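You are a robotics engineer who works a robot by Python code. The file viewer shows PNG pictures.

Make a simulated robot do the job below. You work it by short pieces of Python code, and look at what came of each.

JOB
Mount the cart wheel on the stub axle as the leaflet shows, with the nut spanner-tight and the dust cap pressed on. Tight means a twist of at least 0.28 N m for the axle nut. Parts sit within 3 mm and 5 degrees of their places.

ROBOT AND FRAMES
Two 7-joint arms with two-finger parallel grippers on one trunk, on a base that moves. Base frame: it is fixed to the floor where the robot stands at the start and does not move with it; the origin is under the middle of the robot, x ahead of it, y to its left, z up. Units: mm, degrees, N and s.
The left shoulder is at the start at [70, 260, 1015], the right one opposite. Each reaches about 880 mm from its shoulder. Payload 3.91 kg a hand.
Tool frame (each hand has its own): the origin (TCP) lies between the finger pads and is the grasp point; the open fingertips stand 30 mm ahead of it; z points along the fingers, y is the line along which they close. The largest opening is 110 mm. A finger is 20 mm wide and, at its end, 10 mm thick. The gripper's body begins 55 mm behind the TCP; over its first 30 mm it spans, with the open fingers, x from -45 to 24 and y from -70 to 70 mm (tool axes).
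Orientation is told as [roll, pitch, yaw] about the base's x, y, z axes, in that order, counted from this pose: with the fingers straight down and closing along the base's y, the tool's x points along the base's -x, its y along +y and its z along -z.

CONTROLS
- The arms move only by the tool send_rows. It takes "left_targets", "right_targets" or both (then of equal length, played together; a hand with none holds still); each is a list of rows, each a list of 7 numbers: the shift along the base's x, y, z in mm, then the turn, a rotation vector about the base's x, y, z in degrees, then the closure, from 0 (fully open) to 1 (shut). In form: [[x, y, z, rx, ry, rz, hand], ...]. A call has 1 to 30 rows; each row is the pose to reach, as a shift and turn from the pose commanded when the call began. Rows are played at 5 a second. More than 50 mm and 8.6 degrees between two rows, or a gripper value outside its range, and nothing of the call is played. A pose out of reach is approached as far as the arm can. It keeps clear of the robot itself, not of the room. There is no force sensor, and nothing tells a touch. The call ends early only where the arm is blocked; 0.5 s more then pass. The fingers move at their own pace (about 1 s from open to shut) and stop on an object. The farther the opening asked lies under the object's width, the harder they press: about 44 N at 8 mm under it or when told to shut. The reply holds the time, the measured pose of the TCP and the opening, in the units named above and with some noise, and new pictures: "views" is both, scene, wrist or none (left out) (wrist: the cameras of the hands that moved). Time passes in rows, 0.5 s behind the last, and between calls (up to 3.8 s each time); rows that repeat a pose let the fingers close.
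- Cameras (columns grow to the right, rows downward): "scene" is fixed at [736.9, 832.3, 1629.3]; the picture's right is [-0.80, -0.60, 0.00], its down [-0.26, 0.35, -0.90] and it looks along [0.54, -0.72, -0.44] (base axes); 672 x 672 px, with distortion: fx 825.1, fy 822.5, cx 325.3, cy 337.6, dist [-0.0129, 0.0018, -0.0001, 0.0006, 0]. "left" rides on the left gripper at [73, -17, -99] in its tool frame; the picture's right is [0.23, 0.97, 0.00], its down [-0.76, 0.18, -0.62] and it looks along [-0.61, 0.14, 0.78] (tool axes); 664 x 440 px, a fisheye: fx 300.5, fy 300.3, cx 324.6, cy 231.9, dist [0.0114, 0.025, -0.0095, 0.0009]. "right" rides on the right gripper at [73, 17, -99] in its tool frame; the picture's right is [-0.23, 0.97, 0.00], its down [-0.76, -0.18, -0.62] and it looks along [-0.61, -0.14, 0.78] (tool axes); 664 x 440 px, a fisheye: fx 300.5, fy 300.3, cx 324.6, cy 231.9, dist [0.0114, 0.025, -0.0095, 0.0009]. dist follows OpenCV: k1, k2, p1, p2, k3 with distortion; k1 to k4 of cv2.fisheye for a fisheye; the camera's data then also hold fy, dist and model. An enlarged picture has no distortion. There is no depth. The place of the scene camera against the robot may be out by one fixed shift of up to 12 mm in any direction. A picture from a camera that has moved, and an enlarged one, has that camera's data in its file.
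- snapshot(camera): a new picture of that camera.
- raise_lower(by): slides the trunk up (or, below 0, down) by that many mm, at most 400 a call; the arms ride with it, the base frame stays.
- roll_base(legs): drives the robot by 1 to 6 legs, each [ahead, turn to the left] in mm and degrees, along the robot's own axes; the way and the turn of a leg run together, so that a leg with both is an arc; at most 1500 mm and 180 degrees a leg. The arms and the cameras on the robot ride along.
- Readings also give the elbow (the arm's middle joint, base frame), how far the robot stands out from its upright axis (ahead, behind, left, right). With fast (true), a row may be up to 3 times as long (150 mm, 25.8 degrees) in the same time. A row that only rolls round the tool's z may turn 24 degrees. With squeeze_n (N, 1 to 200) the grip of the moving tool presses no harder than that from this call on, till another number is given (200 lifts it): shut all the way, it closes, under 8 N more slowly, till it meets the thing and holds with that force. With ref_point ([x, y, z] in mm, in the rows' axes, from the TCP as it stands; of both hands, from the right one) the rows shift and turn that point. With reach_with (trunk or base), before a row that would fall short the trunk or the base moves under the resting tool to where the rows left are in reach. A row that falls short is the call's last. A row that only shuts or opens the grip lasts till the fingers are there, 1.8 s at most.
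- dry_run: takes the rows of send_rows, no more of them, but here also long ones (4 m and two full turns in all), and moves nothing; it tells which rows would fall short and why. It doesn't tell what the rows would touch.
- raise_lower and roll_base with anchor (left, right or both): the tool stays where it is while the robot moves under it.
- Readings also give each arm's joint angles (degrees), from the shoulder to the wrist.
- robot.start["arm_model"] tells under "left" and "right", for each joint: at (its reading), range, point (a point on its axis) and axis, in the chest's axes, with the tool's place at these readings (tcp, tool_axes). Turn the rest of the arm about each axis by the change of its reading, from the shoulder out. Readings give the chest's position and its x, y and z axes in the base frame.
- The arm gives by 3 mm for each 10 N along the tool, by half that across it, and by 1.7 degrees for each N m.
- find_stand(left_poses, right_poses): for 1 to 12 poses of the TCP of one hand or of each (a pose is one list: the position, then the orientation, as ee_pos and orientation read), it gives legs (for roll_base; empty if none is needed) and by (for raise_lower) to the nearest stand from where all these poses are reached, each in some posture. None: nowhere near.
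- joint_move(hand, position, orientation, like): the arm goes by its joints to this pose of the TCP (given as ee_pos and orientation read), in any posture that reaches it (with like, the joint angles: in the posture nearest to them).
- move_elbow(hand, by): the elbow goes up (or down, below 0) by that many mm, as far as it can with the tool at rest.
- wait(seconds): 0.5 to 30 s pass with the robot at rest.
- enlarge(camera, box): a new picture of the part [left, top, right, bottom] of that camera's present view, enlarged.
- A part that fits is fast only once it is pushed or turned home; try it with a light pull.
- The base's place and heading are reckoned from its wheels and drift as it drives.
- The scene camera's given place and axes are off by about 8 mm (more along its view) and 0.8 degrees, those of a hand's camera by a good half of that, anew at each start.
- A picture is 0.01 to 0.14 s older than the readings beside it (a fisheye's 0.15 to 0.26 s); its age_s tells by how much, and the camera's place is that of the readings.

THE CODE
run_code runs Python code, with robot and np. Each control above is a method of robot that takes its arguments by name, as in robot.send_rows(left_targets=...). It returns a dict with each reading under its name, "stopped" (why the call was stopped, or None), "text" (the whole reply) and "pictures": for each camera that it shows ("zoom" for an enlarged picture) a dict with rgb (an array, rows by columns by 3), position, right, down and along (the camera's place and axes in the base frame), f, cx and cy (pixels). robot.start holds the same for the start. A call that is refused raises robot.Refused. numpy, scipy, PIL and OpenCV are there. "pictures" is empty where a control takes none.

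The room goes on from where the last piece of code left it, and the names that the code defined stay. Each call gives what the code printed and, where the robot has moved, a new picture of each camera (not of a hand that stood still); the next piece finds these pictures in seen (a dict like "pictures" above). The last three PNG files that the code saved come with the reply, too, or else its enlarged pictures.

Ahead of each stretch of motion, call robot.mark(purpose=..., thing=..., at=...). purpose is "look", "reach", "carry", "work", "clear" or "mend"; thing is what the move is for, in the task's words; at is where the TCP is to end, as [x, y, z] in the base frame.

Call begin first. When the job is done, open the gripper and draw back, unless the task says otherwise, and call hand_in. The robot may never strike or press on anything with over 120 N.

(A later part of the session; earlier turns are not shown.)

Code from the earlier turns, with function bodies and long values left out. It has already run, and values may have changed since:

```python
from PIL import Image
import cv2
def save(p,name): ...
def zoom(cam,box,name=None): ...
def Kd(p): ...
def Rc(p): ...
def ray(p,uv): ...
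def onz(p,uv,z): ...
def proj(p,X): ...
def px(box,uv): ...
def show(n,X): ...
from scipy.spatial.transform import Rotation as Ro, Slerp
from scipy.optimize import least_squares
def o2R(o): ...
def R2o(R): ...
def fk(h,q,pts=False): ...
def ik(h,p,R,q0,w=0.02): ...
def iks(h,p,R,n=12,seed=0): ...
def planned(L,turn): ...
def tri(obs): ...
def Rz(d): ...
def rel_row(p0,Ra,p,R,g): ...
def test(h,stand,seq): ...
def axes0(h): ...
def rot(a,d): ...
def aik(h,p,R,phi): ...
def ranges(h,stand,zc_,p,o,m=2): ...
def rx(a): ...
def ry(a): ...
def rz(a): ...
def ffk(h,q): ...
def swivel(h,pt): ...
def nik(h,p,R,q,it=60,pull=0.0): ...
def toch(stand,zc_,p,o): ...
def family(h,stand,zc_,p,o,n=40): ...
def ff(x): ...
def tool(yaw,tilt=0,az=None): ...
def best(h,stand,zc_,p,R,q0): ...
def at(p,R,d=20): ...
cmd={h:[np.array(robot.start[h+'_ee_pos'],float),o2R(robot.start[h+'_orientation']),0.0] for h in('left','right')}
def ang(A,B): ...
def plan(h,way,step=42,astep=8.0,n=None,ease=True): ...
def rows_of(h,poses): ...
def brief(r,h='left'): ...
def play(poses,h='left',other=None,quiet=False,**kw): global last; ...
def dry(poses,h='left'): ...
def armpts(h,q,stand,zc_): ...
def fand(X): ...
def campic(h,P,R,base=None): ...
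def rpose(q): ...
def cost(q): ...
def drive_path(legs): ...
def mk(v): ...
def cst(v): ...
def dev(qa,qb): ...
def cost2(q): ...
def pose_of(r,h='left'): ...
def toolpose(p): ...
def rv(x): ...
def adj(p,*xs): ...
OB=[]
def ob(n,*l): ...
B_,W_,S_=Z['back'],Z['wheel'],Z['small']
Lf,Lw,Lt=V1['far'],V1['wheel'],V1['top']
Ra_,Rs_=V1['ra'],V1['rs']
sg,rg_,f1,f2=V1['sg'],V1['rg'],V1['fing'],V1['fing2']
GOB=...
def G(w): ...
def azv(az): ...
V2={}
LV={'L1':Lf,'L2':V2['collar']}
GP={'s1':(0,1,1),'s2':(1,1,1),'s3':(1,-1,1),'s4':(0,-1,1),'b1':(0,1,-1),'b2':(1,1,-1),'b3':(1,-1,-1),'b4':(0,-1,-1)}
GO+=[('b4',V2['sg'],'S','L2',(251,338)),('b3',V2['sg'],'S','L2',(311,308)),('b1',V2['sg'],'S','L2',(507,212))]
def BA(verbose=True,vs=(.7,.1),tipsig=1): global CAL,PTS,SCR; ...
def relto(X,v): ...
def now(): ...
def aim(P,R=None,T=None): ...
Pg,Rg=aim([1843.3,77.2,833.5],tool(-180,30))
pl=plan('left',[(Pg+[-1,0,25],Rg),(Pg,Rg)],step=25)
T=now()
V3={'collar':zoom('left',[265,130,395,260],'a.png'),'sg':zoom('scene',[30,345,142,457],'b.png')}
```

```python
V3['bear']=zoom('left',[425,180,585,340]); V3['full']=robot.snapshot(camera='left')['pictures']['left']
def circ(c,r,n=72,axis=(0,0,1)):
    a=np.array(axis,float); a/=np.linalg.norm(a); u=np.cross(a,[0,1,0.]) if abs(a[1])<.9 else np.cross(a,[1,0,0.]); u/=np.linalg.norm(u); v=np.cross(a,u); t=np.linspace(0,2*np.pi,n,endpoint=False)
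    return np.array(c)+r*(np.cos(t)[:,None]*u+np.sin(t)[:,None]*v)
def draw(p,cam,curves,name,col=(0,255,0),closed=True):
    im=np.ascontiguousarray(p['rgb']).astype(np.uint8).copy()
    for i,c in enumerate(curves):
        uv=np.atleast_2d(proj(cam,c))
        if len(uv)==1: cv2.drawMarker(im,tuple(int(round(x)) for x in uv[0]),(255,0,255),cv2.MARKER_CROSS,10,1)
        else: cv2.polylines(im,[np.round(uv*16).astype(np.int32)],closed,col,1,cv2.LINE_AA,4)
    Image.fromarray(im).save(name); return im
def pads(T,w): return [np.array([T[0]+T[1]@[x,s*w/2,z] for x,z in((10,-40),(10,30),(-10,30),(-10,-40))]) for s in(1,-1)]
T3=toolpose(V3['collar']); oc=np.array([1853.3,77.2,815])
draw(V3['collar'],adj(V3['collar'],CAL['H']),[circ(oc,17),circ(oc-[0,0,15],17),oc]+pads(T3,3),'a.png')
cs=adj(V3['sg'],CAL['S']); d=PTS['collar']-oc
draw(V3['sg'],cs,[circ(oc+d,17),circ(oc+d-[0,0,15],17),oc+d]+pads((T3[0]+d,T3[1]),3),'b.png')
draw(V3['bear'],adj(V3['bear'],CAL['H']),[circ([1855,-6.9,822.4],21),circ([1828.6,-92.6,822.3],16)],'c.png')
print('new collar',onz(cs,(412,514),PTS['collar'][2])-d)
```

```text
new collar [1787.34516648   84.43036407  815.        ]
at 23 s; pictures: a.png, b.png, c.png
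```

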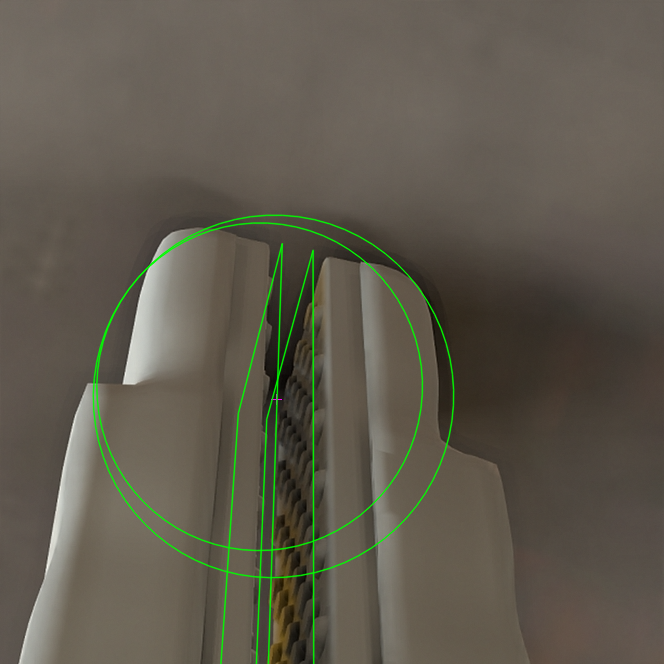

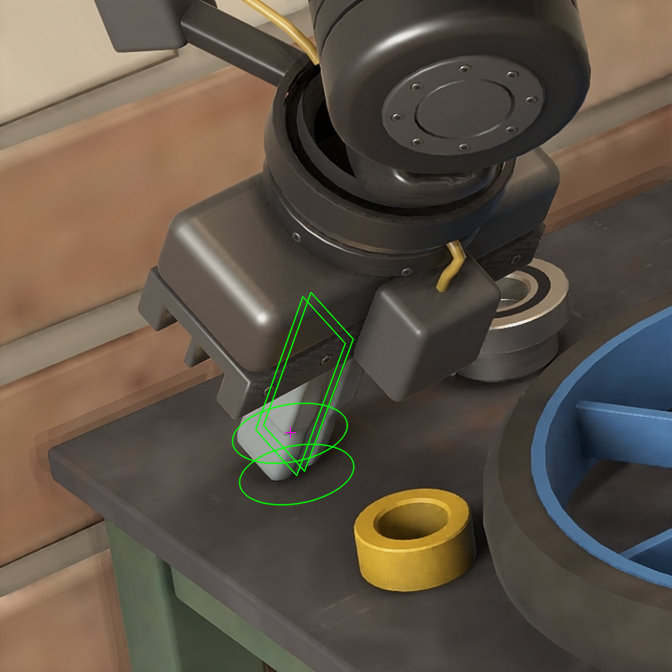

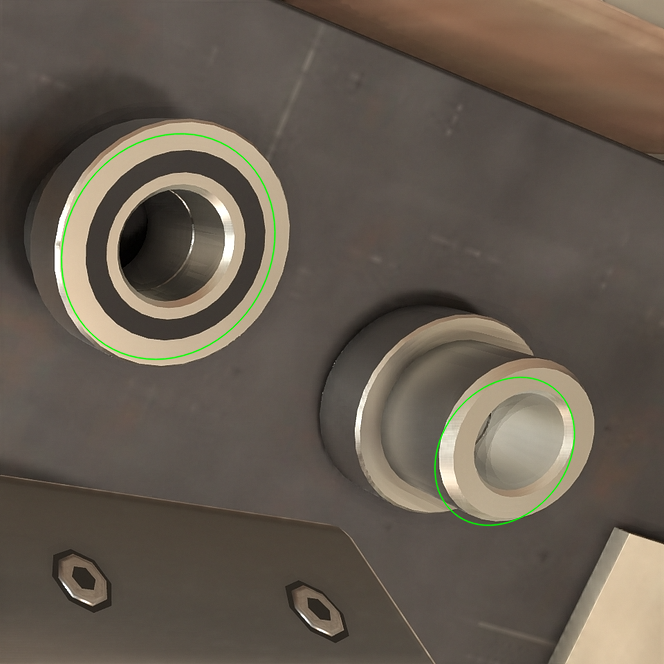

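```python
LV['L3']=V3['collar']
ob('outer',(V3['bear'],'L3',(176,246)))
ob('inner',(V3['bear'],'L3',(524,444)))
ob('lfoot',(V3['bear'],'L3',(617,527)))
ob('tabBL',(V3['full'],'L3',(276,56)))
GO+=[('b4',V3['sg'],'S','L3',(269,390)),('b3',V3['sg'],'S','L3',(327,359)),('b1',V3['sg'],'S','L3',(516,259))]
BA(vs=(2,.3),tipsig=.6)
for v in('L2','L3'): print(v,[relto(PTS[n],v).round(1) for n in('collar','inner','outer','tabBL','lfoot','hub')])
V3['tip']=zoom('left',[280,150,370,240],'a.png'); V3['sw']=zoom('scene',[80,375,192,487],'b.png'); V3['r']=zoom('right',[380,90,480,190],'c.png')
```

```text
rms 0.64
S [12.81  0.85 -4.82 -1.   -0.2   0.06]
R [-1.81 -0.14  1.04  0.22  0.09  0.17]
H [ 2.73 -3.02  4.02  0.01  0.06 -0.41]
L1 [ 0.69 -0.39  0.09 -0.05 -0.    0.05]
L2 [-0.84  0.4  -0.25  0.08  0.79 -0.61]
L3 [ 2.29 -0.64 -0.23 -0.29 -0.28  0.14]
screws [ 23.7 -64.5  45.9  25.2   0.    0.9  -0.2]
  res lfoot S [-0.4  4.3]
grip res [-0.6 -0.2  0.1 -0.1  0.5 -0.6  0.   0.1 -0.5  0.5  0.1 -0.3 -0.3  0.2
 -0.1  0.   0.1 -0.2  0.5 -0.3  0.1  0.2 -0.1  0.5 -0.1 -0.1 -0.3 -1.1
 -0.1 -0.3 -0.6 -0.6 -0.3 -1.7 -0.1 -0.3  0.3  0.7  2.1  0.1  1.3  0.3
 -0.7 -0.1  1.2  0.3  0.4  0.3 -1.1 -1.7 -0.5  0.1 -0.6  0.5  0.5  0.4]
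{'bdFL': [1520.2, -440.0, 803.8], 'bdFR': [1516.1, -485.2, 803.1], 'bdNL': [1303.0, -416.8, 803.8], 'bdNR': [1297.8, -458.0, 803.3], 'bush': [1446.8, -380.7, 822.1], 'collar': [1853.5, 75.8, 815.3], 'hub': [1680.5, 0.2, 859.4], 'inner': [1830.8, -94.4, 824.0], 'lfoot': [1808.9, -162.1, 801.5], 'nut': [1385.0, -444.5, 813.7], 'outer': [1855.8, -8.1, 823.9], 'peg': [1329.8, -440.2, 820.7], 'plFR': [1510.2, -278.6, 808.4], 'plNL': [1404.5, -148.9, 808.5], 'plNR': [1391.3, -265.9, 808.0], 'ring': [1309.0, -519.0, 819.1], 'sleeve': [1336.2, -383.5, 829.1], 'spoke1': [1667.4, -87.0, 841.1], 'tabBL': [1925.0, 112.0, 801.3], 'tip': [1456.8, -213.9, 944.7]}
L2 [array([1853.3,   77.4,  814.9]), array([1828.5,  -92.7,  821.6]), array([1854.6,   -6.7,  822.5]), array([1925.2,  112.8,  801.1]), array([1805.7, -159.8,  798.4]), array([1679.5,    3.4,  858.6])]
L3 [array([1853.2,   77.4,  815. ]), array([1831.1,  -92.9,  824.1]), array([1855.8,   -6.5,  823.8]), array([1924.6,  113.8,  801.2]), array([1809.6, -160.7,  801.7]), array([1.6803e+03, 1.3000e+00, 8.5840e+02])]
at 23 s; pictures: a.png, b.png, c.png
```

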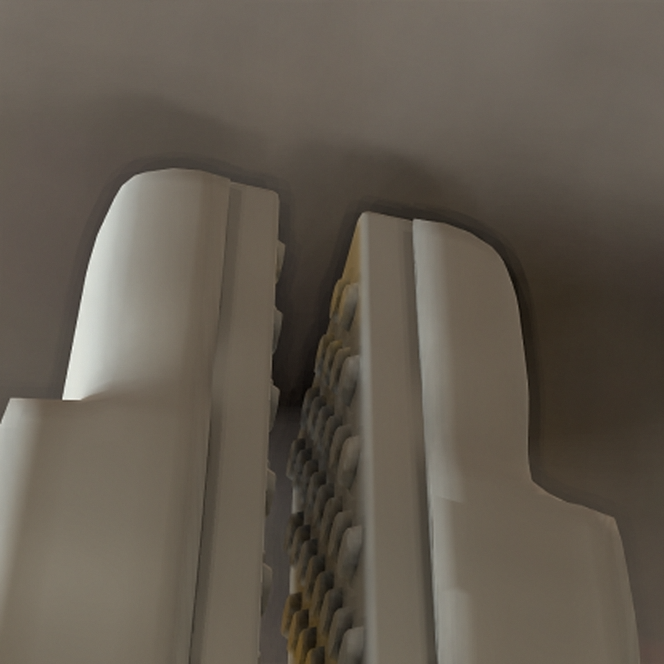

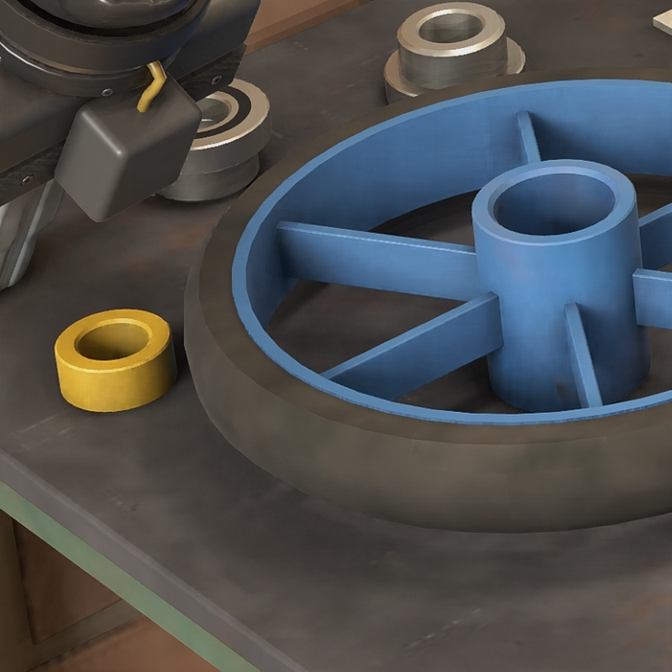

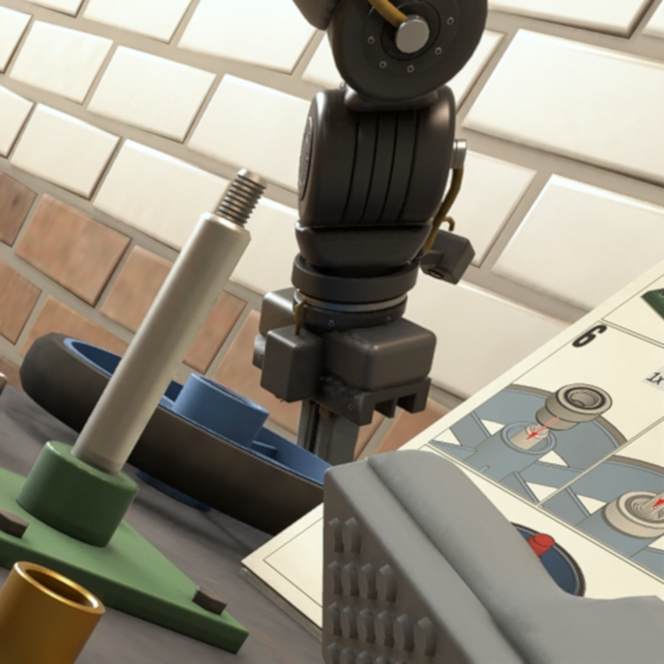

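```python
cs=adj(V3['sw'],CAL['S']); hub=PTS['hub']; ct=onz(cs,(114,337),PTS['collar'][2]); print(ct,relto(ct,'L3'),np.linalg.norm((ct-hub)[:2]),np.degrees(np.arctan2(*(ct-hub)[1::-1])))
cur=[circ(hub,22),circ(hub-[0,0,59],22),circ(hub-[0,0,14],88),circ(hub-[0,0,29.5],104),circ(hub-[0,0,17],100)]
draw(V3['sw'],cs,cur+[circ(ct,17.5),circ(ct-[0,0,15],17.5),circ(ct,10.5)],'a.png')
draw(Lw,adj(Lw,CAL['L1'],CAL['H']),cur,'b.png')
cr=adj(Ra_,CAL['R']); tip=PTS['tip']
draw(Ra_,cr,cur+[circ(tip,6),circ(tip-[0,0,18],10),circ(tip-[0,0,112],10),circ(tip-[0,0,112],19),circ(tip-[0,0,136],19)],'c.png')
```

```text
[1785.9653015    83.68423774  815.33116464] [1785.65866932   85.01878569  814.57621564] 134.50396655488862 38.38062537143217
at 23 s; pictures: a.png, b.png, c.png
```

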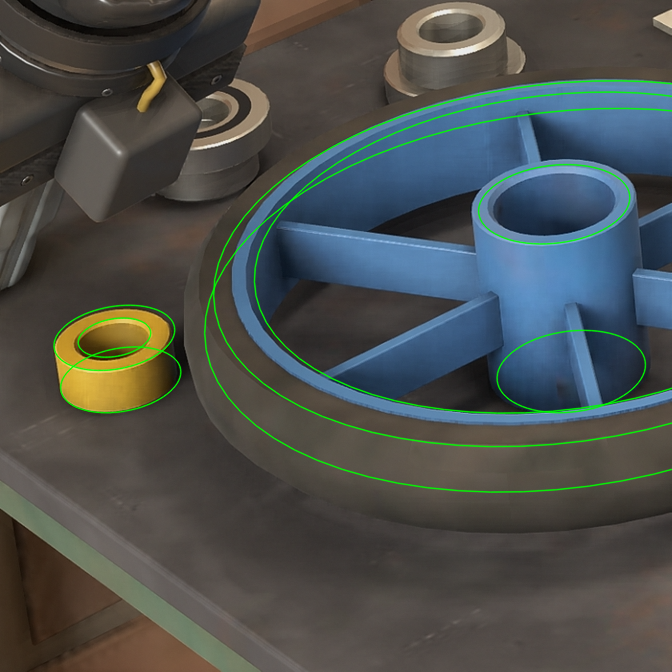

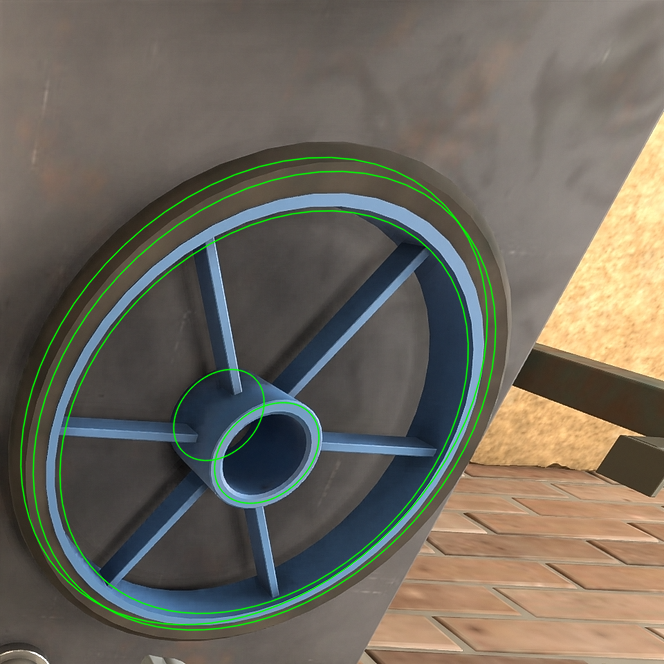

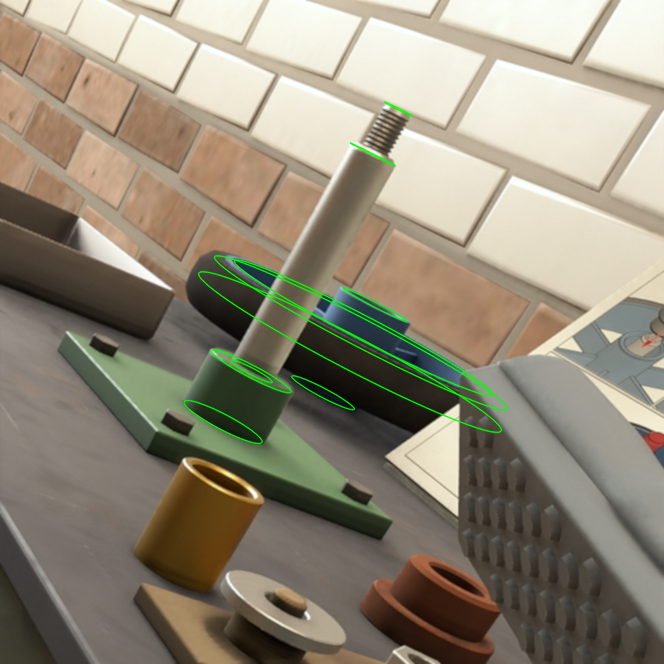

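```python
def settle(pl,n=1): return pl+[pl[-1]]*n
C0=np.array([1785.7,85,814.8]); AZ=38.4
Pg,Rg=aim(np.r_[(C0-azv(AZ)*11)[:2],832.7],tool(AZ-180,23))
P0=cmd['left'][0]
pl=plan('left',[(P0+[-8,0,24],tool(-172,28),G(35)),(Pg+[0,0,26],Rg,G(56))],step=25,astep=7)
t=dry(pl)
if 'every row' in t:
    robot.mark(purpose='mend',thing='spacer collar',at=Pg.round().tolist()); r=play(settle(pl),views='both'); T=now(); print(T[0],R2o(T[1]))
    V4={'collar':zoom('left',[245,125,385,265]),'sg':zoom('scene',[50,345,162,457])}
    draw(V4['collar'],adj(V4['collar'],CAL['H']),[circ(C0,17),circ(C0,10.5),C0]+pads(T,r['left_width']),'a.png')
    d=ct-C0; draw(V4['sg'],adj(V4['sg'],CAL['S']),[circ(ct,17)]+pads((T[0]+d,T[1]),r['left_width']),'b.png')
```

```text
dry 7 rows: every row is in reach
t 24.9 stopped None | pos [1775.8, 75.9, 859.6] ori [-0.1, 22.9, -141.9] w 56.4 
 q [101.0, 52.5, -119.2, 67.8, -66.0, -8.0, -18.7] elbow [1488.1, 98.5, 1165.3] chest [1022.1, -325.5, 1133.0]
 meas-cmd [-1.72  0.3   0.51] [-0.01 -0.   -0.28]
[1775.77354022   76.81209639  861.81686015] [  -0.1448314    22.98095729 -141.90818392]
at 25 s; pictures: scene, left, a.png, b.png
```

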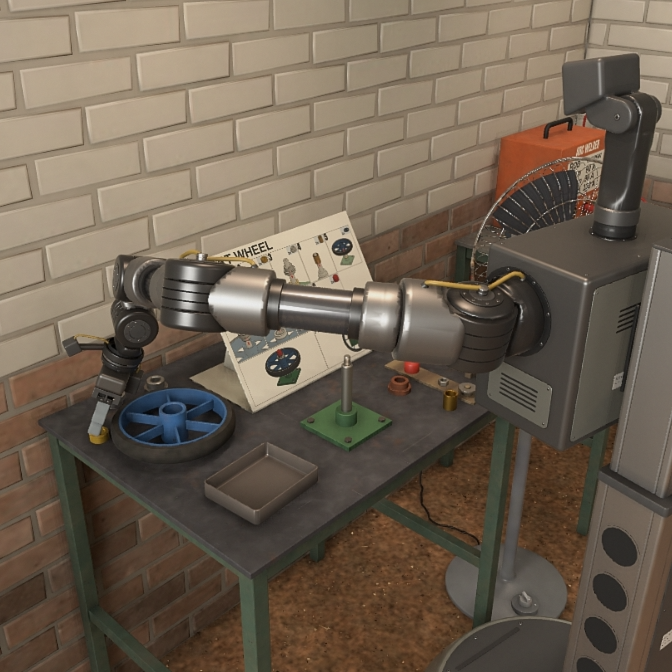

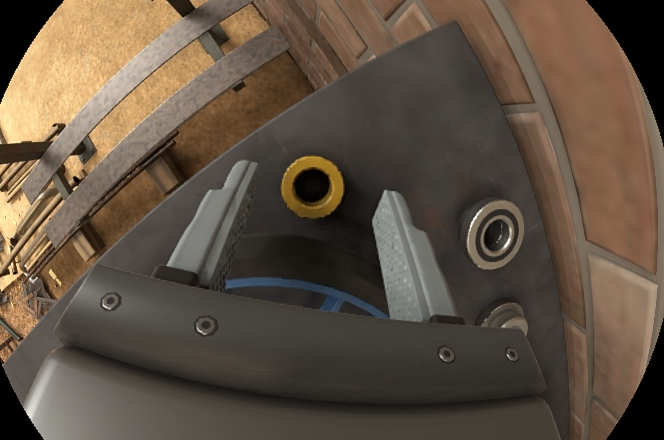

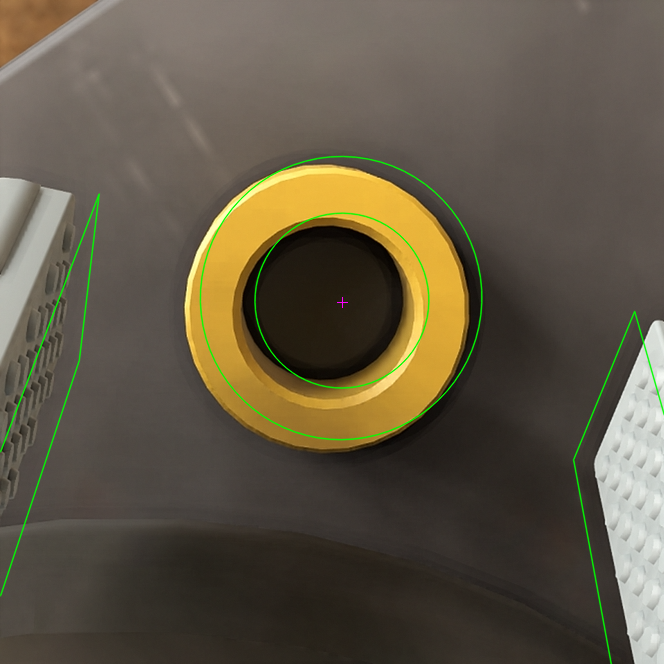

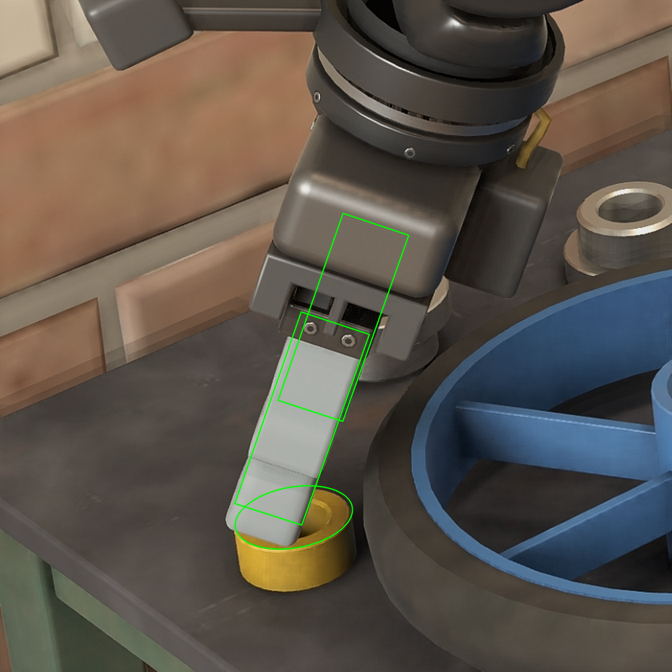

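```python
# gripper model: s=[sx,sz,y1,y2, tipx,tipy,tipz, cdx,cy,cz, fr,fz]
def gloc(n,s,w):
    if isinstance(n,tuple): return np.array([np.sign(n[0])*s[4],np.sign(n[1])*(w/2+s[5]),s[6]])
    if n in GP: return np.array([s[0]*GP[n][2],s[2+GP[n][0]]*GP[n][1],s[1]])
    if n[0]=='c': return np.array([s[7]*(1 if n[2]=='+' else -1),(w/2+s[8])*(1 if n[1]=='+' else -1),s[9]])
    if n[0]=='f': a=np.radians(float(n[1:])); return np.array([s[10]*np.cos(a),s[10]*np.sin(a),s[11]])
SCR=np.array([23.7,-64.5,45.9,25.2,10,2.4,30,5.5,16,-47,33,-104.])
LW={'L1':110,'L2':64,'L3':0,'L4':56.2}; LV['L4']=V4['collar']
LC={}  # commanded poses
GO+=[('c+-',sg,'S','L1',(99,358)),('c++',sg,'S','L1',(120,371)),('c-+',rg_,'R','L1',(334,432)),('c--',rg_,'R','L1',(350,443)),('c-+',V4['sg'],'S','L4',(310,328)),('c--',V4['sg'],'S','L4',(348,340)),
('f90',sg,'S','L1',(228,146)),('f30',sg,'S','L1',(335,156)),('f-30',sg,'S','L1',(426,131)),('f-30',rg_,'R','L1',(314,297)),
('f-90',V2['sg'],'S','L2',(279,177)),('f-150',V2['sg'],'S','L2',(392,213)),('f-90',V3['sg'],'S','L3',(296,238)),('f-150',V3['sg'],'S','L3',(406,271)),
('f-30',V4['sg'],'S','L4',(317,97)),('f-90',V4['sg'],'S','L4',(410,153)),('f-150',V4['sg'],'S','L4',(510,148))]
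ob('collar2',(V4['collar'],'L4',(328,314)),(V3['sw'],'S',(114,339)))
V4['bear']=zoom('left',[440,175,560,295],'a.png'); V4['full']=robot.snapshot(camera='left')['pictures']['left']; V4['c']=zoom('left',[405,5,505,105],'b.png')
V4['f']=zoom('left',[215,140,435,270],'c.png')
```

```text
at 25 s; pictures: a.png, b.png, c.png
```

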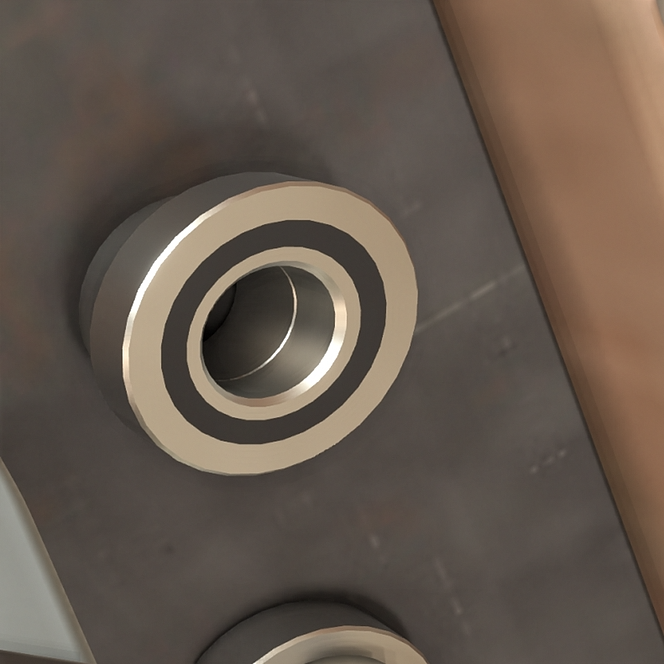

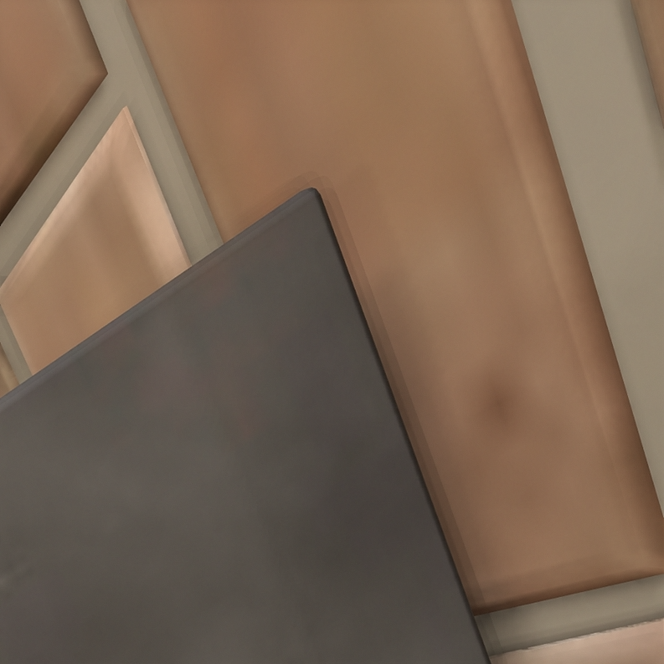

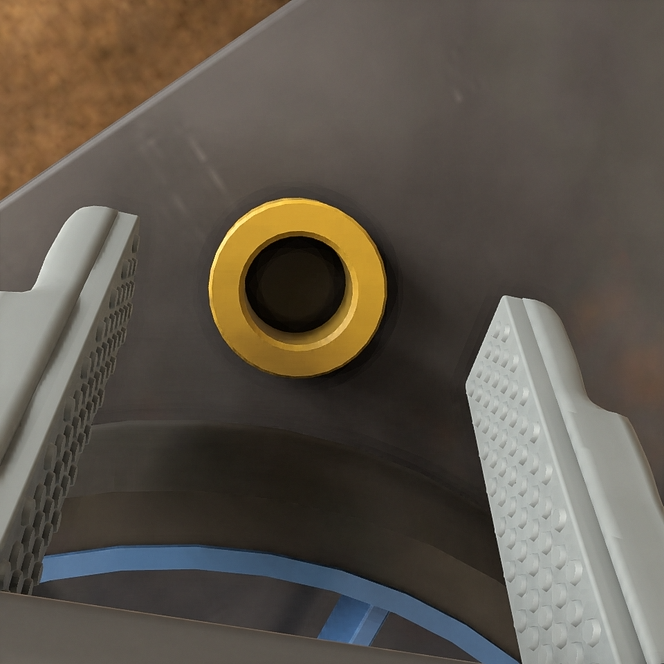

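```python
ob('outer',(V4['bear'],'L4',(274,333)))
ob('tabBL',(V4['c'],'L4',(317,187)))
GO+=[((10,-1,30),V4['f'],'L4','L4',(139,214)),((10,1,30),V4['f'],'L4','L4',(502,294)),((-10,1,30),V4['f'],'L4','L4',(464,388)),((10,-1,30),V3['tip'],'L3','L3',(280,191)),((10,1,30),V3['tip'],'L3','L3',(362,209))]
VS={'L2':(1.5,.8)}
def BA(verbose=True,vs=(1.0,.15)):
    global CAL,PTS,SCR
    names=sorted(set(o[0] for o in OB)); views=sorted(LV)
    X0=[PTS[n] if n in PTS else tri([(adj(o[1],CAL[o[2]] if o[2] in 'SR' else CAL['H']),o[3]) for o in OB if o[0]==n])[0] for n in names]
    ns=len(SCR)
    def unpack(x):
        c={'S':x[0:6],'R':x[6:12],'H':x[12:18]}; k=18+ns
        for v in views: c[v]=x[k:k+6]; k+=6
        return c,x[18:18+ns],dict(zip(names,x[k:].reshape(-1,3)))
    pics={}
    for i,o in enumerate(OB): pics.setdefault(id(o[1]),[o[1],o[2],[],[]])[2].append(i)
    for i,o in enumerate(GO): pics.setdefault(id(o[1]),[o[1],o[2],[],[]])[3].append(i)
    def f(x):
        c,s,P=unpack(x); r=np.zeros((len(OB)+len(GO),2))
        T={v:toolpose(adj(LV[v],c[v])) for v in views}
        for p,k,io,ig in pics.values():
            cam=adj(p,c[k]) if k in 'SR' else adj(p,c[k],c['H'])
            X=[P[OB[i][0]] for i in io]+[T[GO[i][3]][0]+T[GO[i][3]][1]@gloc(GO[i][0],s,LW[GO[i][3]]) for i in ig]
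            uv=np.atleast_2d(proj(cam,X))
            for j,i in enumerate(io): r[i]=(uv[j]-OB[i][3])/OB[i][4]
            for j,i in enumerate(ig): r[len(OB)+i]=(uv[len(io)+j]-GO[i][4])/(3 if k[0]=='L' or isinstance(GO[i][0],tuple) else 1.0)
        r=list(r.ravel())+list(c['S']/[25,25,25,1,1,1])+list(c['R']/[4,4,4,.6,.6,.6])+list(c['H']/[3,3,3,.45,.45,.45])+[(s[4]-10)/1,(s[6]-30)/.3]
        for v in views: r+=list(c[v]/np.repeat(VS.get(v,vs),3))
        return np.array(r)
    x0=np.r_[CAL['S'],CAL['R'],CAL['H'],SCR,np.ravel([CAL.get(v,np.zeros(6)) for v in views]),np.ravel(X0)]
    s=least_squares(f,x0,loss='soft_l1',f_scale=2,max_nfev=15); CAL,SCR,PTS=unpack(s.x)
    if verbose:
        r=f(s.x); print('rms',np.sqrt(np.mean(r**2)).round(2)); 
        for k,v in CAL.items(): print(k,v.round(2))
        print('grip',SCR.round(1))
        for i,o in enumerate(OB):
            if np.abs(r[2*i:2*i+2]).max()>2: print('  res',o[0],o[2],(r[2*i:2*i+2]*o[4]).round(1))
        for i,o in enumerate(GO):
            j=2*(len(OB)+i)
            if np.abs(r[j:j+2]).max()>1.7: print('  gres',o[0],o[2],o[3],r[j:j+2].round(1))
        print({n:PTS[n].round(1).tolist() for n in names})
BA()
def true(v): return toolpose(adj(LV[v],CAL[v]))
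T4=true('L4'); print('true-cmd',T4[0]-cmd['left'][0],np.degrees(Ro.from_matrix(T4[1]@cmd['left'][1].T).as_rotvec()),R2o(T4[1])); print('L3',true('L3')[0],'L2',true('L2')[0])
```

```text
rms 1.84
S [ -0.47  -8.22 -17.    -1.28   0.35  -0.1 ]
R [-4.77 -1.69 -5.19  0.17  0.03  0.55]
H [ 2.59 -1.35  3.5   0.64  0.01 -0.21]
L1 [ 0.09  0.77 -1.47 -0.29  0.07  0.01]
L2 [-2.32  1.   -0.21  0.18  1.02 -0.79]
L3 [ 0.99  0.15  0.36  0.21 -0.   -0.06]
L4 [ 0.67 -1.48  1.34 -0.03 -0.28 -0.09]
grip [  21.8  -64.7   46.7   25.8    9.7    2.4   30.     5.7   17.7  -49.6
   31.7 -107.3]
  res tabBL S [-1.4 -1.6]
  res outer L2 [0.7 3.6]
  res lfoot S [-0.4  5.6]
  gres s3 S L1 [ 2.6 -0.7]
  gres s4 S L1 [1.8 0.2]
  gres (10, -55, 30) L1 L1 [-2.   0.1]
  gres (-10, -55, 30) L1 L1 [-2.1 -1.8]
  gres (10, 55, 30) L1 L1 [2.3 0.4]
  gres (-10, 55, 30) L1 L1 [ 2.4 -0.8]
  gres (-10, -55, 30) S L1 [ 1.1 -1.8]
  gres b4 S L2 [3.4 0.9]
  gres b3 S L2 [2.2 0.4]
  gres b1 S L2 [ 0.7 -4.7]
  gres b1 S L3 [ 1.5 -2.2]
  gres c-+ S L4 [2.9 2.1]
  gres c-- S L4 [4.1 3. ]
  gres f90 S L1 [-1.4 -5.1]
  gres f30 S L1 [-8.5  0.4]
  gres f-30 S L1 [-4.   4.7]
  gres f-30 R L1 [-8.6 -2.1]
  gres f-90 S L2 [-0.7 -5.8]
  gres f-150 S L2 [-5.5  2.7]
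  gres f-90 S L3 [-0.6 -7.7]
  gres f-150 S L3 [-6.3  3.2]
  gres f-30 S L4 [ 0.9 -8.7]
  gres f-90 S L4 [-8.8 -5.6]
  gres f-150 S L4 [-4.7  4. ]
  gres (10, -1, 30) L3 L3 [ 2.1 -0.3]
{'bdFL': [1517.3, -443.2, 803.4], 'bdFR': [1513.1, -489.3, 802.4], 'bdNL': [1298.4, -418.7, 805.3], 'bdNR': [1292.9, -460.2, 804.9], 'bush': [1443.6, -382.4, 822.9], 'collar': [1853.8, 76.9, 814.8], 'collar2': [1784.2, 86.4, 816.1], 'hub': [1680.5, 1.2, 859.9], 'inner': [1831.1, -94.8, 822.8], 'lfoot': [1809.4, -164.2, 798.9], 'nut': [1381.1, -446.5, 814.6], 'outer': [1855.9, -8.0, 823.0], 'peg': [1325.4, -442.4, 822.2], 'plFR': [1507.8, -279.5, 808.8], 'plNL': [1402.2, -148.2, 809.9], 'plNR': [1388.0, -266.4, 809.3], 'ring': [1303.9, -521.7, 820.7], 'sleeve': [1332.2, -385.1, 830.6], 'spoke1': [1666.7, -86.6, 841.4], 'tabBL': [1926.7, 113.8, 800.7], 'tip': [1455.2, -214.1, 946.8]}
true-cmd [-0.96227748  1.83800689  1.05338797] [ 0.23405209  0.2051764  -0.26344103] [  -0.44585879   22.88537913 -142.02184899]
L3 [1844.35277243   76.82431348  832.33913138] L2 [1825.38100986   74.07622989  904.80134509]
at 25 s; pictures: none, as the robot has not moved
```

```python
_g0=gloc
def gloc(n,s,w):
    if isinstance(n,str) and n[0]=='f': a=np.radians(float(n[1:])+s[12]); return np.array([s[10]*np.cos(a),s[10]*np.sin(a),s[11]])
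    return _g0(n,s,w)
SCR=np.r_[SCR[:12],0.]
BA()
T4=true('L4'); print('true-cmd',T4[0]-cmd['left'][0],np.degrees(Ro.from_matrix(T4[1]@cmd['left'][1].T).as_rotvec()),R2o(T4[1])); print('L3',true('L3')[0],'L2',true('L2')[0])
```

```text
rms 0.71
S [ 14.     1.19 -14.24  -0.95  -0.17   0.02]
R [-2.52  1.89 -3.82  0.32 -0.03  0.2 ]
H [ 2.79 -2.73  2.93  0.16  0.04 -0.34]
L1 [-0.37 -0.12 -1.15 -0.18  0.04 -0.06]
L2 [-2.05  0.36 -0.71  0.08  0.96 -0.65]
L3 [ 0.83 -0.36 -0.53 -0.06 -0.07  0.06]
L4 [ 0.17 -1.29  1.52 -0.07 -0.1  -0.08]
grip [  23.7  -65.1   46.3   25.4   10.     2.5   30.     5.6   16.5  -49.5
   32.2 -107.    -7.3]
  res lfoot S [-0.3  3.5]
  gres (10, -55, 30) L1 L1 [-2.3 -0. ]
  gres (-10, -55, 30) L1 L1 [-2.3 -1.3]
  gres (10, 55, 30) L1 L1 [1.8 0.5]
  gres b1 S L2 [-1. -3.]
  gres f-30 S L1 [-2.2  0.6]
{'bdFL': [1518.9, -442.8, 803.9], 'bdFR': [1514.8, -488.4, 803.1], 'bdNL': [1300.5, -419.8, 803.8], 'bdNR': [1295.2, -461.3, 803.4], 'bush': [1445.0, -383.1, 822.1], 'collar': [1853.9, 76.6, 815.1], 'collar2': [1784.2, 86.0, 815.9], 'hub': [1679.9, 0.4, 859.6], 'inner': [1831.1, -94.9, 824.2], 'lfoot': [1809.2, -163.1, 801.7], 'nut': [1383.0, -447.4, 813.7], 'outer': [1856.1, -8.1, 823.9], 'peg': [1327.4, -443.3, 820.8], 'plFR': [1508.7, -280.2, 808.3], 'plNL': [1402.4, -149.7, 808.6], 'plNR': [1389.1, -267.7, 808.1], 'ring': [1306.5, -522.6, 819.2], 'sleeve': [1333.8, -386.2, 829.2], 'spoke1': [1666.8, -87.4, 841.1], 'tabBL': [1926.5, 113.6, 800.4], 'tip': [1455.1, -215.2, 945.4]}
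true-cmd [-1.23875782  1.67403312  0.94447131] [ 0.09626976  0.0942911  -0.22878993] [  -0.25390454   22.88751684 -141.91252502]
L3 [1844.33310118   77.23776774  833.17052796] L2 [1825.86413933   74.07204616  905.24299012]
at 25 s; pictures: none, as the robot has not moved
```

```python
Pg=cmd['left'][0]+[-0.7,1.9,-27.2]; Rg=cmd['left'][1]
pl=plan('left',[(Pg,Rg,G(48))],step=14)
robot.mark(purpose='reach',thing='spacer collar',at=Pg.round().tolist())
r=play(pl+[pl[-1],(Pg,Rg,1.0)],views='both',squeeze_n=12)
V5={'collar':zoom('left',[250,125,390,265],'a.png'),'sg':zoom('scene',[50,345,162,457],'b.png')}
```

```text
t 27.6 stopped None | pos [1774.9, 77.5, 831.7] ori [0.0, 23.0, -141.7] w 33.5 
 q [97.4, 52.3, -119.1, 66.7, -62.8, -8.6, -18.9] elbow [1488.8, 101.0, 1148.8] chest [1022.1, -325.6, 1133.0]
 meas-cmd [-1.92  0.   -0.19] [-0.02 -0.14 -0.12]
at 28 s; pictures: scene, left, a.png, b.png
```

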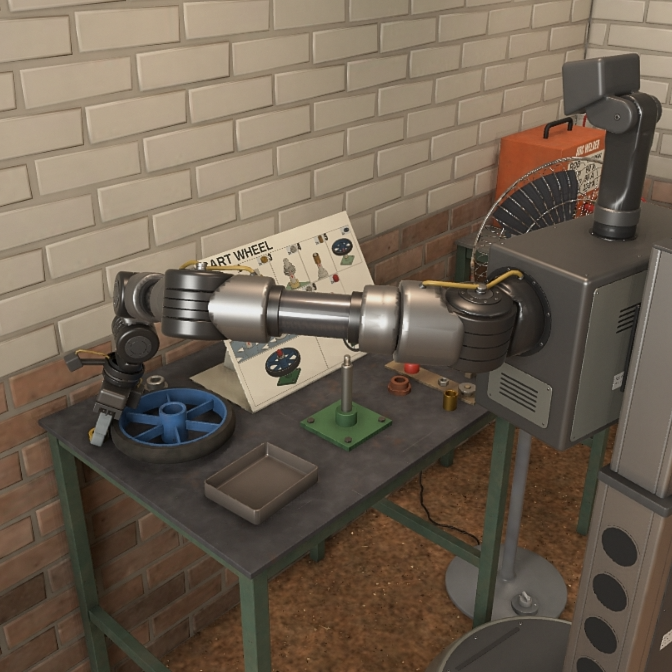

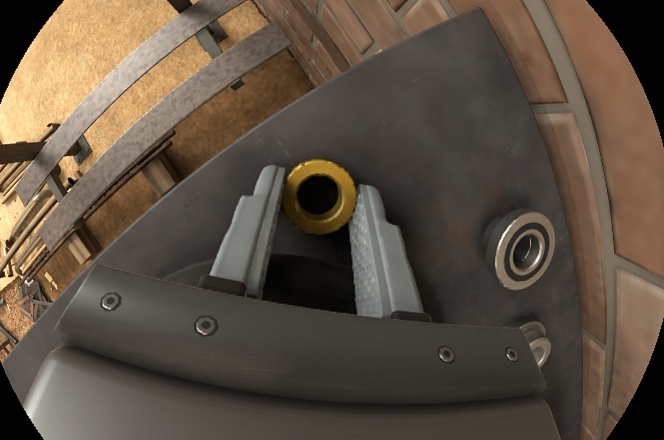

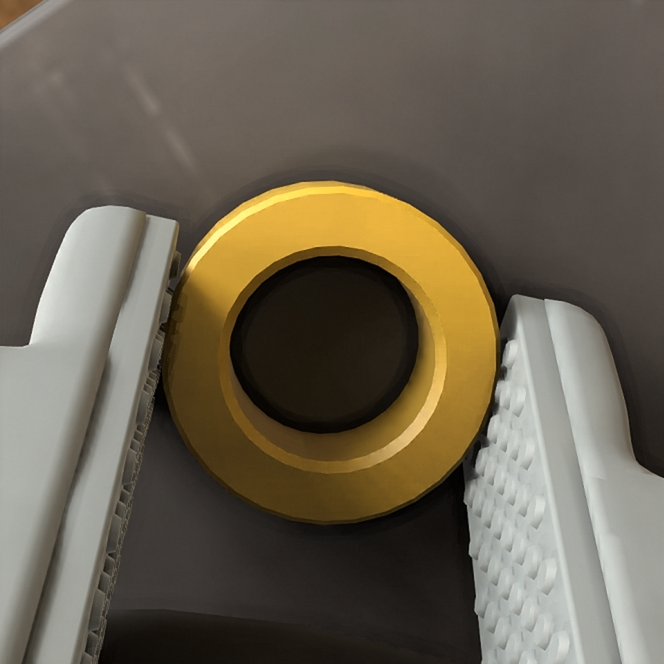

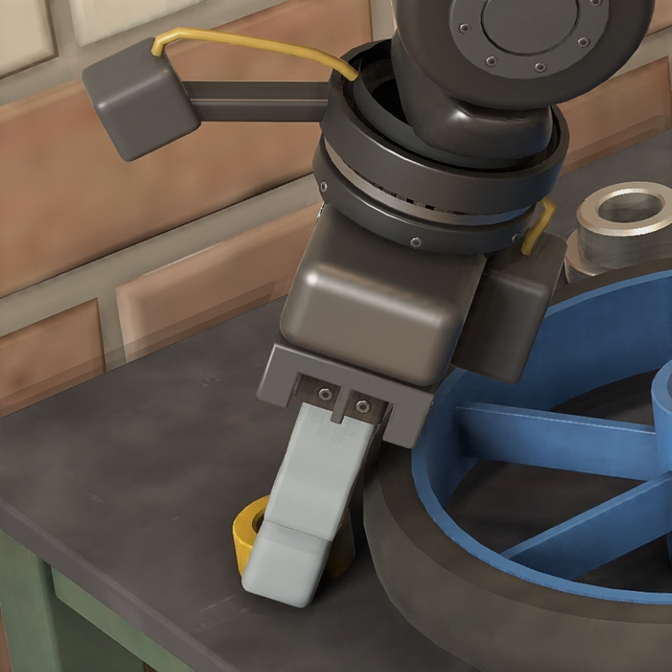

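```python
ST=(1022.1,-325.5,-17.0); ZC=1134
def intool(p,uv,H=None):
    """origin and direction of a pixel's ray in the tool frame"""
    c=adj(p,CAL['H']); T=toolpose(p); return T[1].T@(c['position']-T[0]), T[1].T@ray(c,uv)
Tg=(cmd['left'][0]+[-1.2,1.7,0.9],rv([.1,.1,-.2])@cmd['left'][1])
up=Tg[1].T@[0,0,1.]; o,d=intool(V5['collar'],(333,359)); top=o+d*((815.5-Tg[0][2]-o@up)/(d@up)); print('collar top in tool',top,'up',up,'world',Tg[0]+Tg[1]@top)
def toolcam(p): 
    c=adj(p,CAL['H']); T=toolpose(p); q=dict(p); q['position']=T[1].T@(c['position']-T[0]); q['right'],q['down'],q['along']=(T[1].T@Rc(c)).T; return q
draw(V5['collar'],toolcam(V5['collar']),[circ(top-up*1,17,axis=up),circ(top,11.7,axis=up),circ(top-up*1.2,10.5,axis=up),circ(top-up*14.5,10.5,axis=up),top],'a.png')
HELD=dict(top=top,up=up)
AXL=np.array([1455.1,-215.2])
for yw in(-110,-130,-150,-250,-270,-285,-300,-315):
    R=tool(yw,23); out=[]
    for z in(975,945,850):
        q,e,m=best('left',ST,ZC,np.r_[AXL,z]-R@top,R,np.array([110,30,-125,120,-60,10,-30+(yw+200)*.8])); out.append('%d: e%.0f m%.0f %s'%(z,e,m,q.round().astype(int)))
    print(yw,' | '.join(out))
```

```text
collar top in tool [ 3.45024298 -0.02906113 20.22846287] up [ 0.38888876 -0.00419549 -0.92127516] world [1784.24039988   86.10966182  815.5       ]
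-110 975: e0 m9 [ 134   12 -123  135  -68   25  106] | 945: e0 m9 [ 130   10 -124  135  -68   20  108] | 850: e0 m12 [ 114    7 -129  132  -69    5  112]
-130 975: e0 m3 [ 136   11 -122  141  -67   17   93] | 945: e0 m2 [ 131   10 -124  142  -67   11   96] | 850: e0 m5 [ 115    5 -130  139  -69   -4  101]
-150 975: e9 m0 [ 152   -2 -147  144  -36    6   72] | 945: e10 m0 [ 146   -3 -147  144  -38    1   75] | 850: e1 m0 [ 123   -5 -146  144  -50  -18   85]
-250 975: e13 m0 [ 148   43 -147  144  -34    5  -55] | 945: e14 m0 [ 142   44 -147  144  -34    0  -57] | 850: e3 m0 [ 121   44 -147  144  -31  -22  -65]
-270 975: e0 m2 [ 128   57 -115  142  -56   13  -74] | 945: e0 m1 [ 123   57 -116  143  -55    8  -76] | 850: e0 m4 [ 106   56 -119  140  -50   -8  -86]
-285 975: e0 m6 [ 127   56 -115  138  -56   20  -91] | 945: e0 m6 [ 122   56 -116  138  -55   15  -93] | 850: e0 m9 [ 106   56 -119  135  -50    0 -102]
-300 975: e0 m11 [ 126   54 -115  133  -57   27 -108] | 945: e0 m11 [ 121   54 -116  133  -55   22 -110] | 850: e0 m13 [ 106   53 -119  131  -51    8 -118]
-315 975: e0 m15 [ 125   51 -116  129  -58   32 -124] | 945: e0 m15 [ 121   51 -117  129  -57   28 -126] | 850: e0 m17 [ 107   50 -120  127  -53   15 -132]
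at 28 s; pictures: a.png
```

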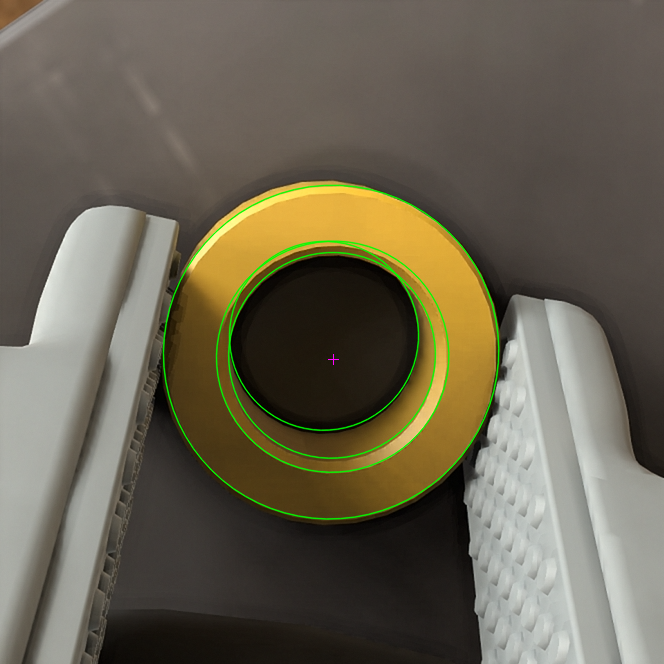

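```python
ERR=np.array([-1.2,1.7,0.9])
def keep_up(yaw,up):
    """tool orientation that turns the present grasp about the vertical only"""
    R=cmd['left'][1]; y0=R2o(R)[2]; return Rz(yaw-y0)@R
R0g=cmd['left'][1]; P0=cmd['left'][0]; Ra=keep_up(-110,up)
Pa=np.r_[AXL,945.4+12+15.5]-Ra@top-ERR
pl=plan('left',[(P0+[2,2,45],R0g),((1720,55,940),keep_up(-146,up)),((1570,-70,990),keep_up(-135,up)),(Pa+[15,12,8],keep_up(-114,up)),(Pa,Ra)])
t=dry(pl)
if 'every row' in t:
    robot.mark(purpose='carry',thing='spacer collar',at=(Pa-[0,0,124]).round().tolist()); r=play(settle(pl),views='both')
    V6={'l':zoom('left',[250,125,390,265],'a.png'),'s':zoom('scene',[290,290,402,402],'b.png'),'r':zoom('right',[375,45,475,145],'c.png')}
```

```text
dry 14 rows: every row is in reach
t 30.9 stopped None | pos [1452.0, -225.8, 988.8] ori [-0.1, 22.9, -110.2] w 33.5 
 q [132.5, 12.0, -121.8, 135.0, -69.7, 24.1, 106.1] elbow [1455.9, -127.4, 1374.6] chest [1023.8, -325.4, 1134.5]
 meas-cmd [-0.58  1.51 -0.49] [-0.   -0.01 -0.2 ]
at 31 s; pictures: scene, left, a.png, b.png, c.png
```

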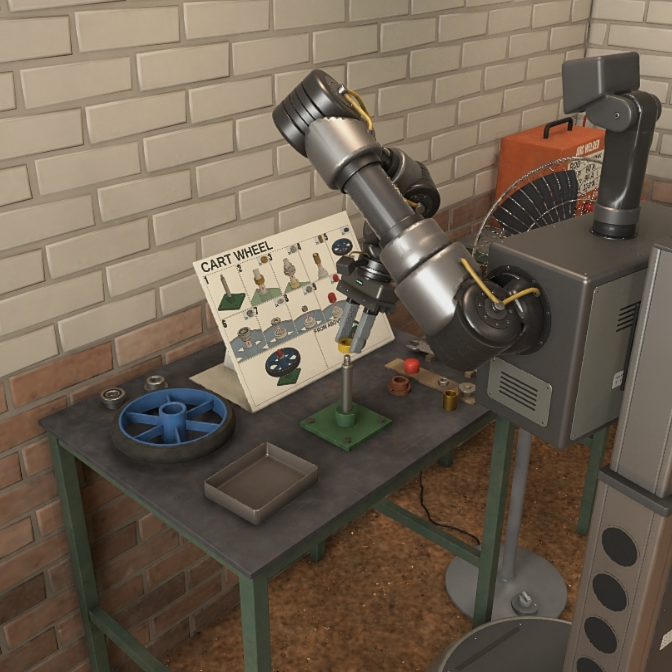

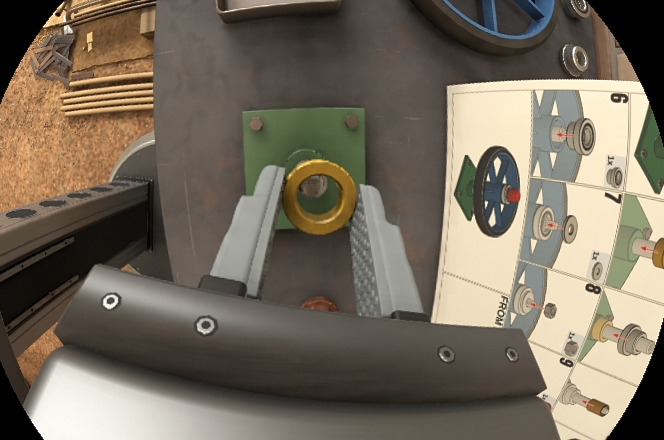

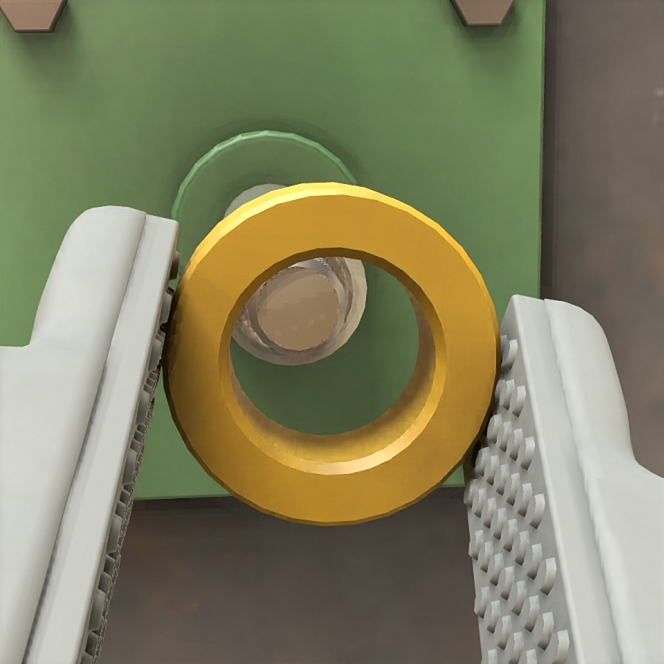

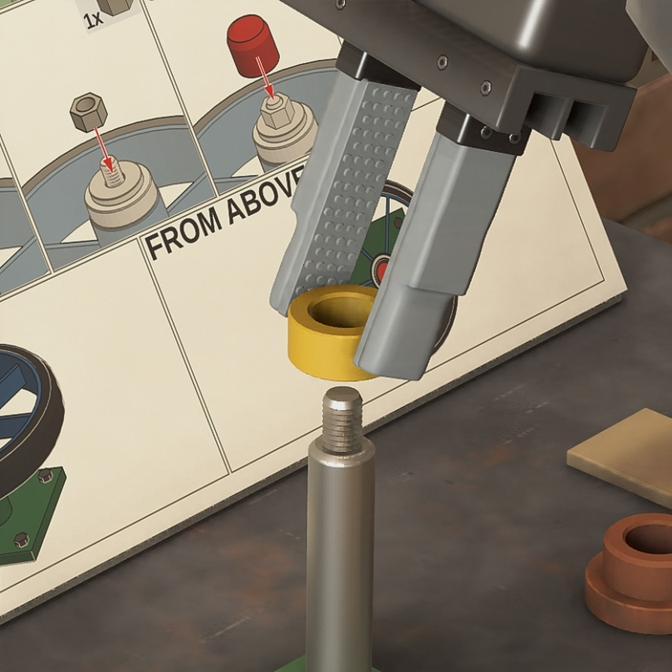

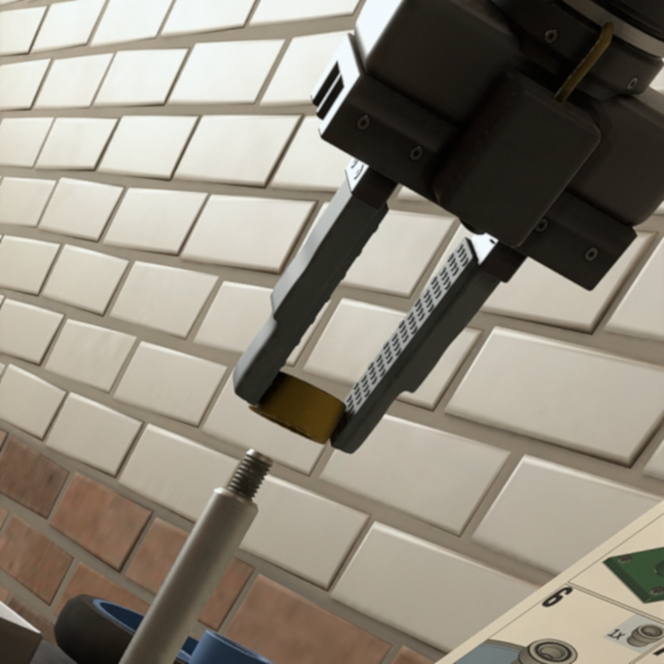

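```python
V6['pl']=zoom('left',[230,90,380,240],'a.png'); V6['full']=robot.snapshot(camera='left')['pictures']['left']; V6['w']=zoom('left',[500,0,620,100],'b.png')
V6['r2']=zoom('right',[345,95,465,215],'c.png'); print(V6['r2']['position'],Ra_['position'],V6['r2']['along'],Ra_['along'])
```

```text
[1069.2 -713.5  917.2] [1070.6 -715.   917.8] [ 0.4747  0.7539 -0.4542] [ 0.476   0.7533 -0.4538]
at 31 s; pictures: a.png, b.png, c.png
```

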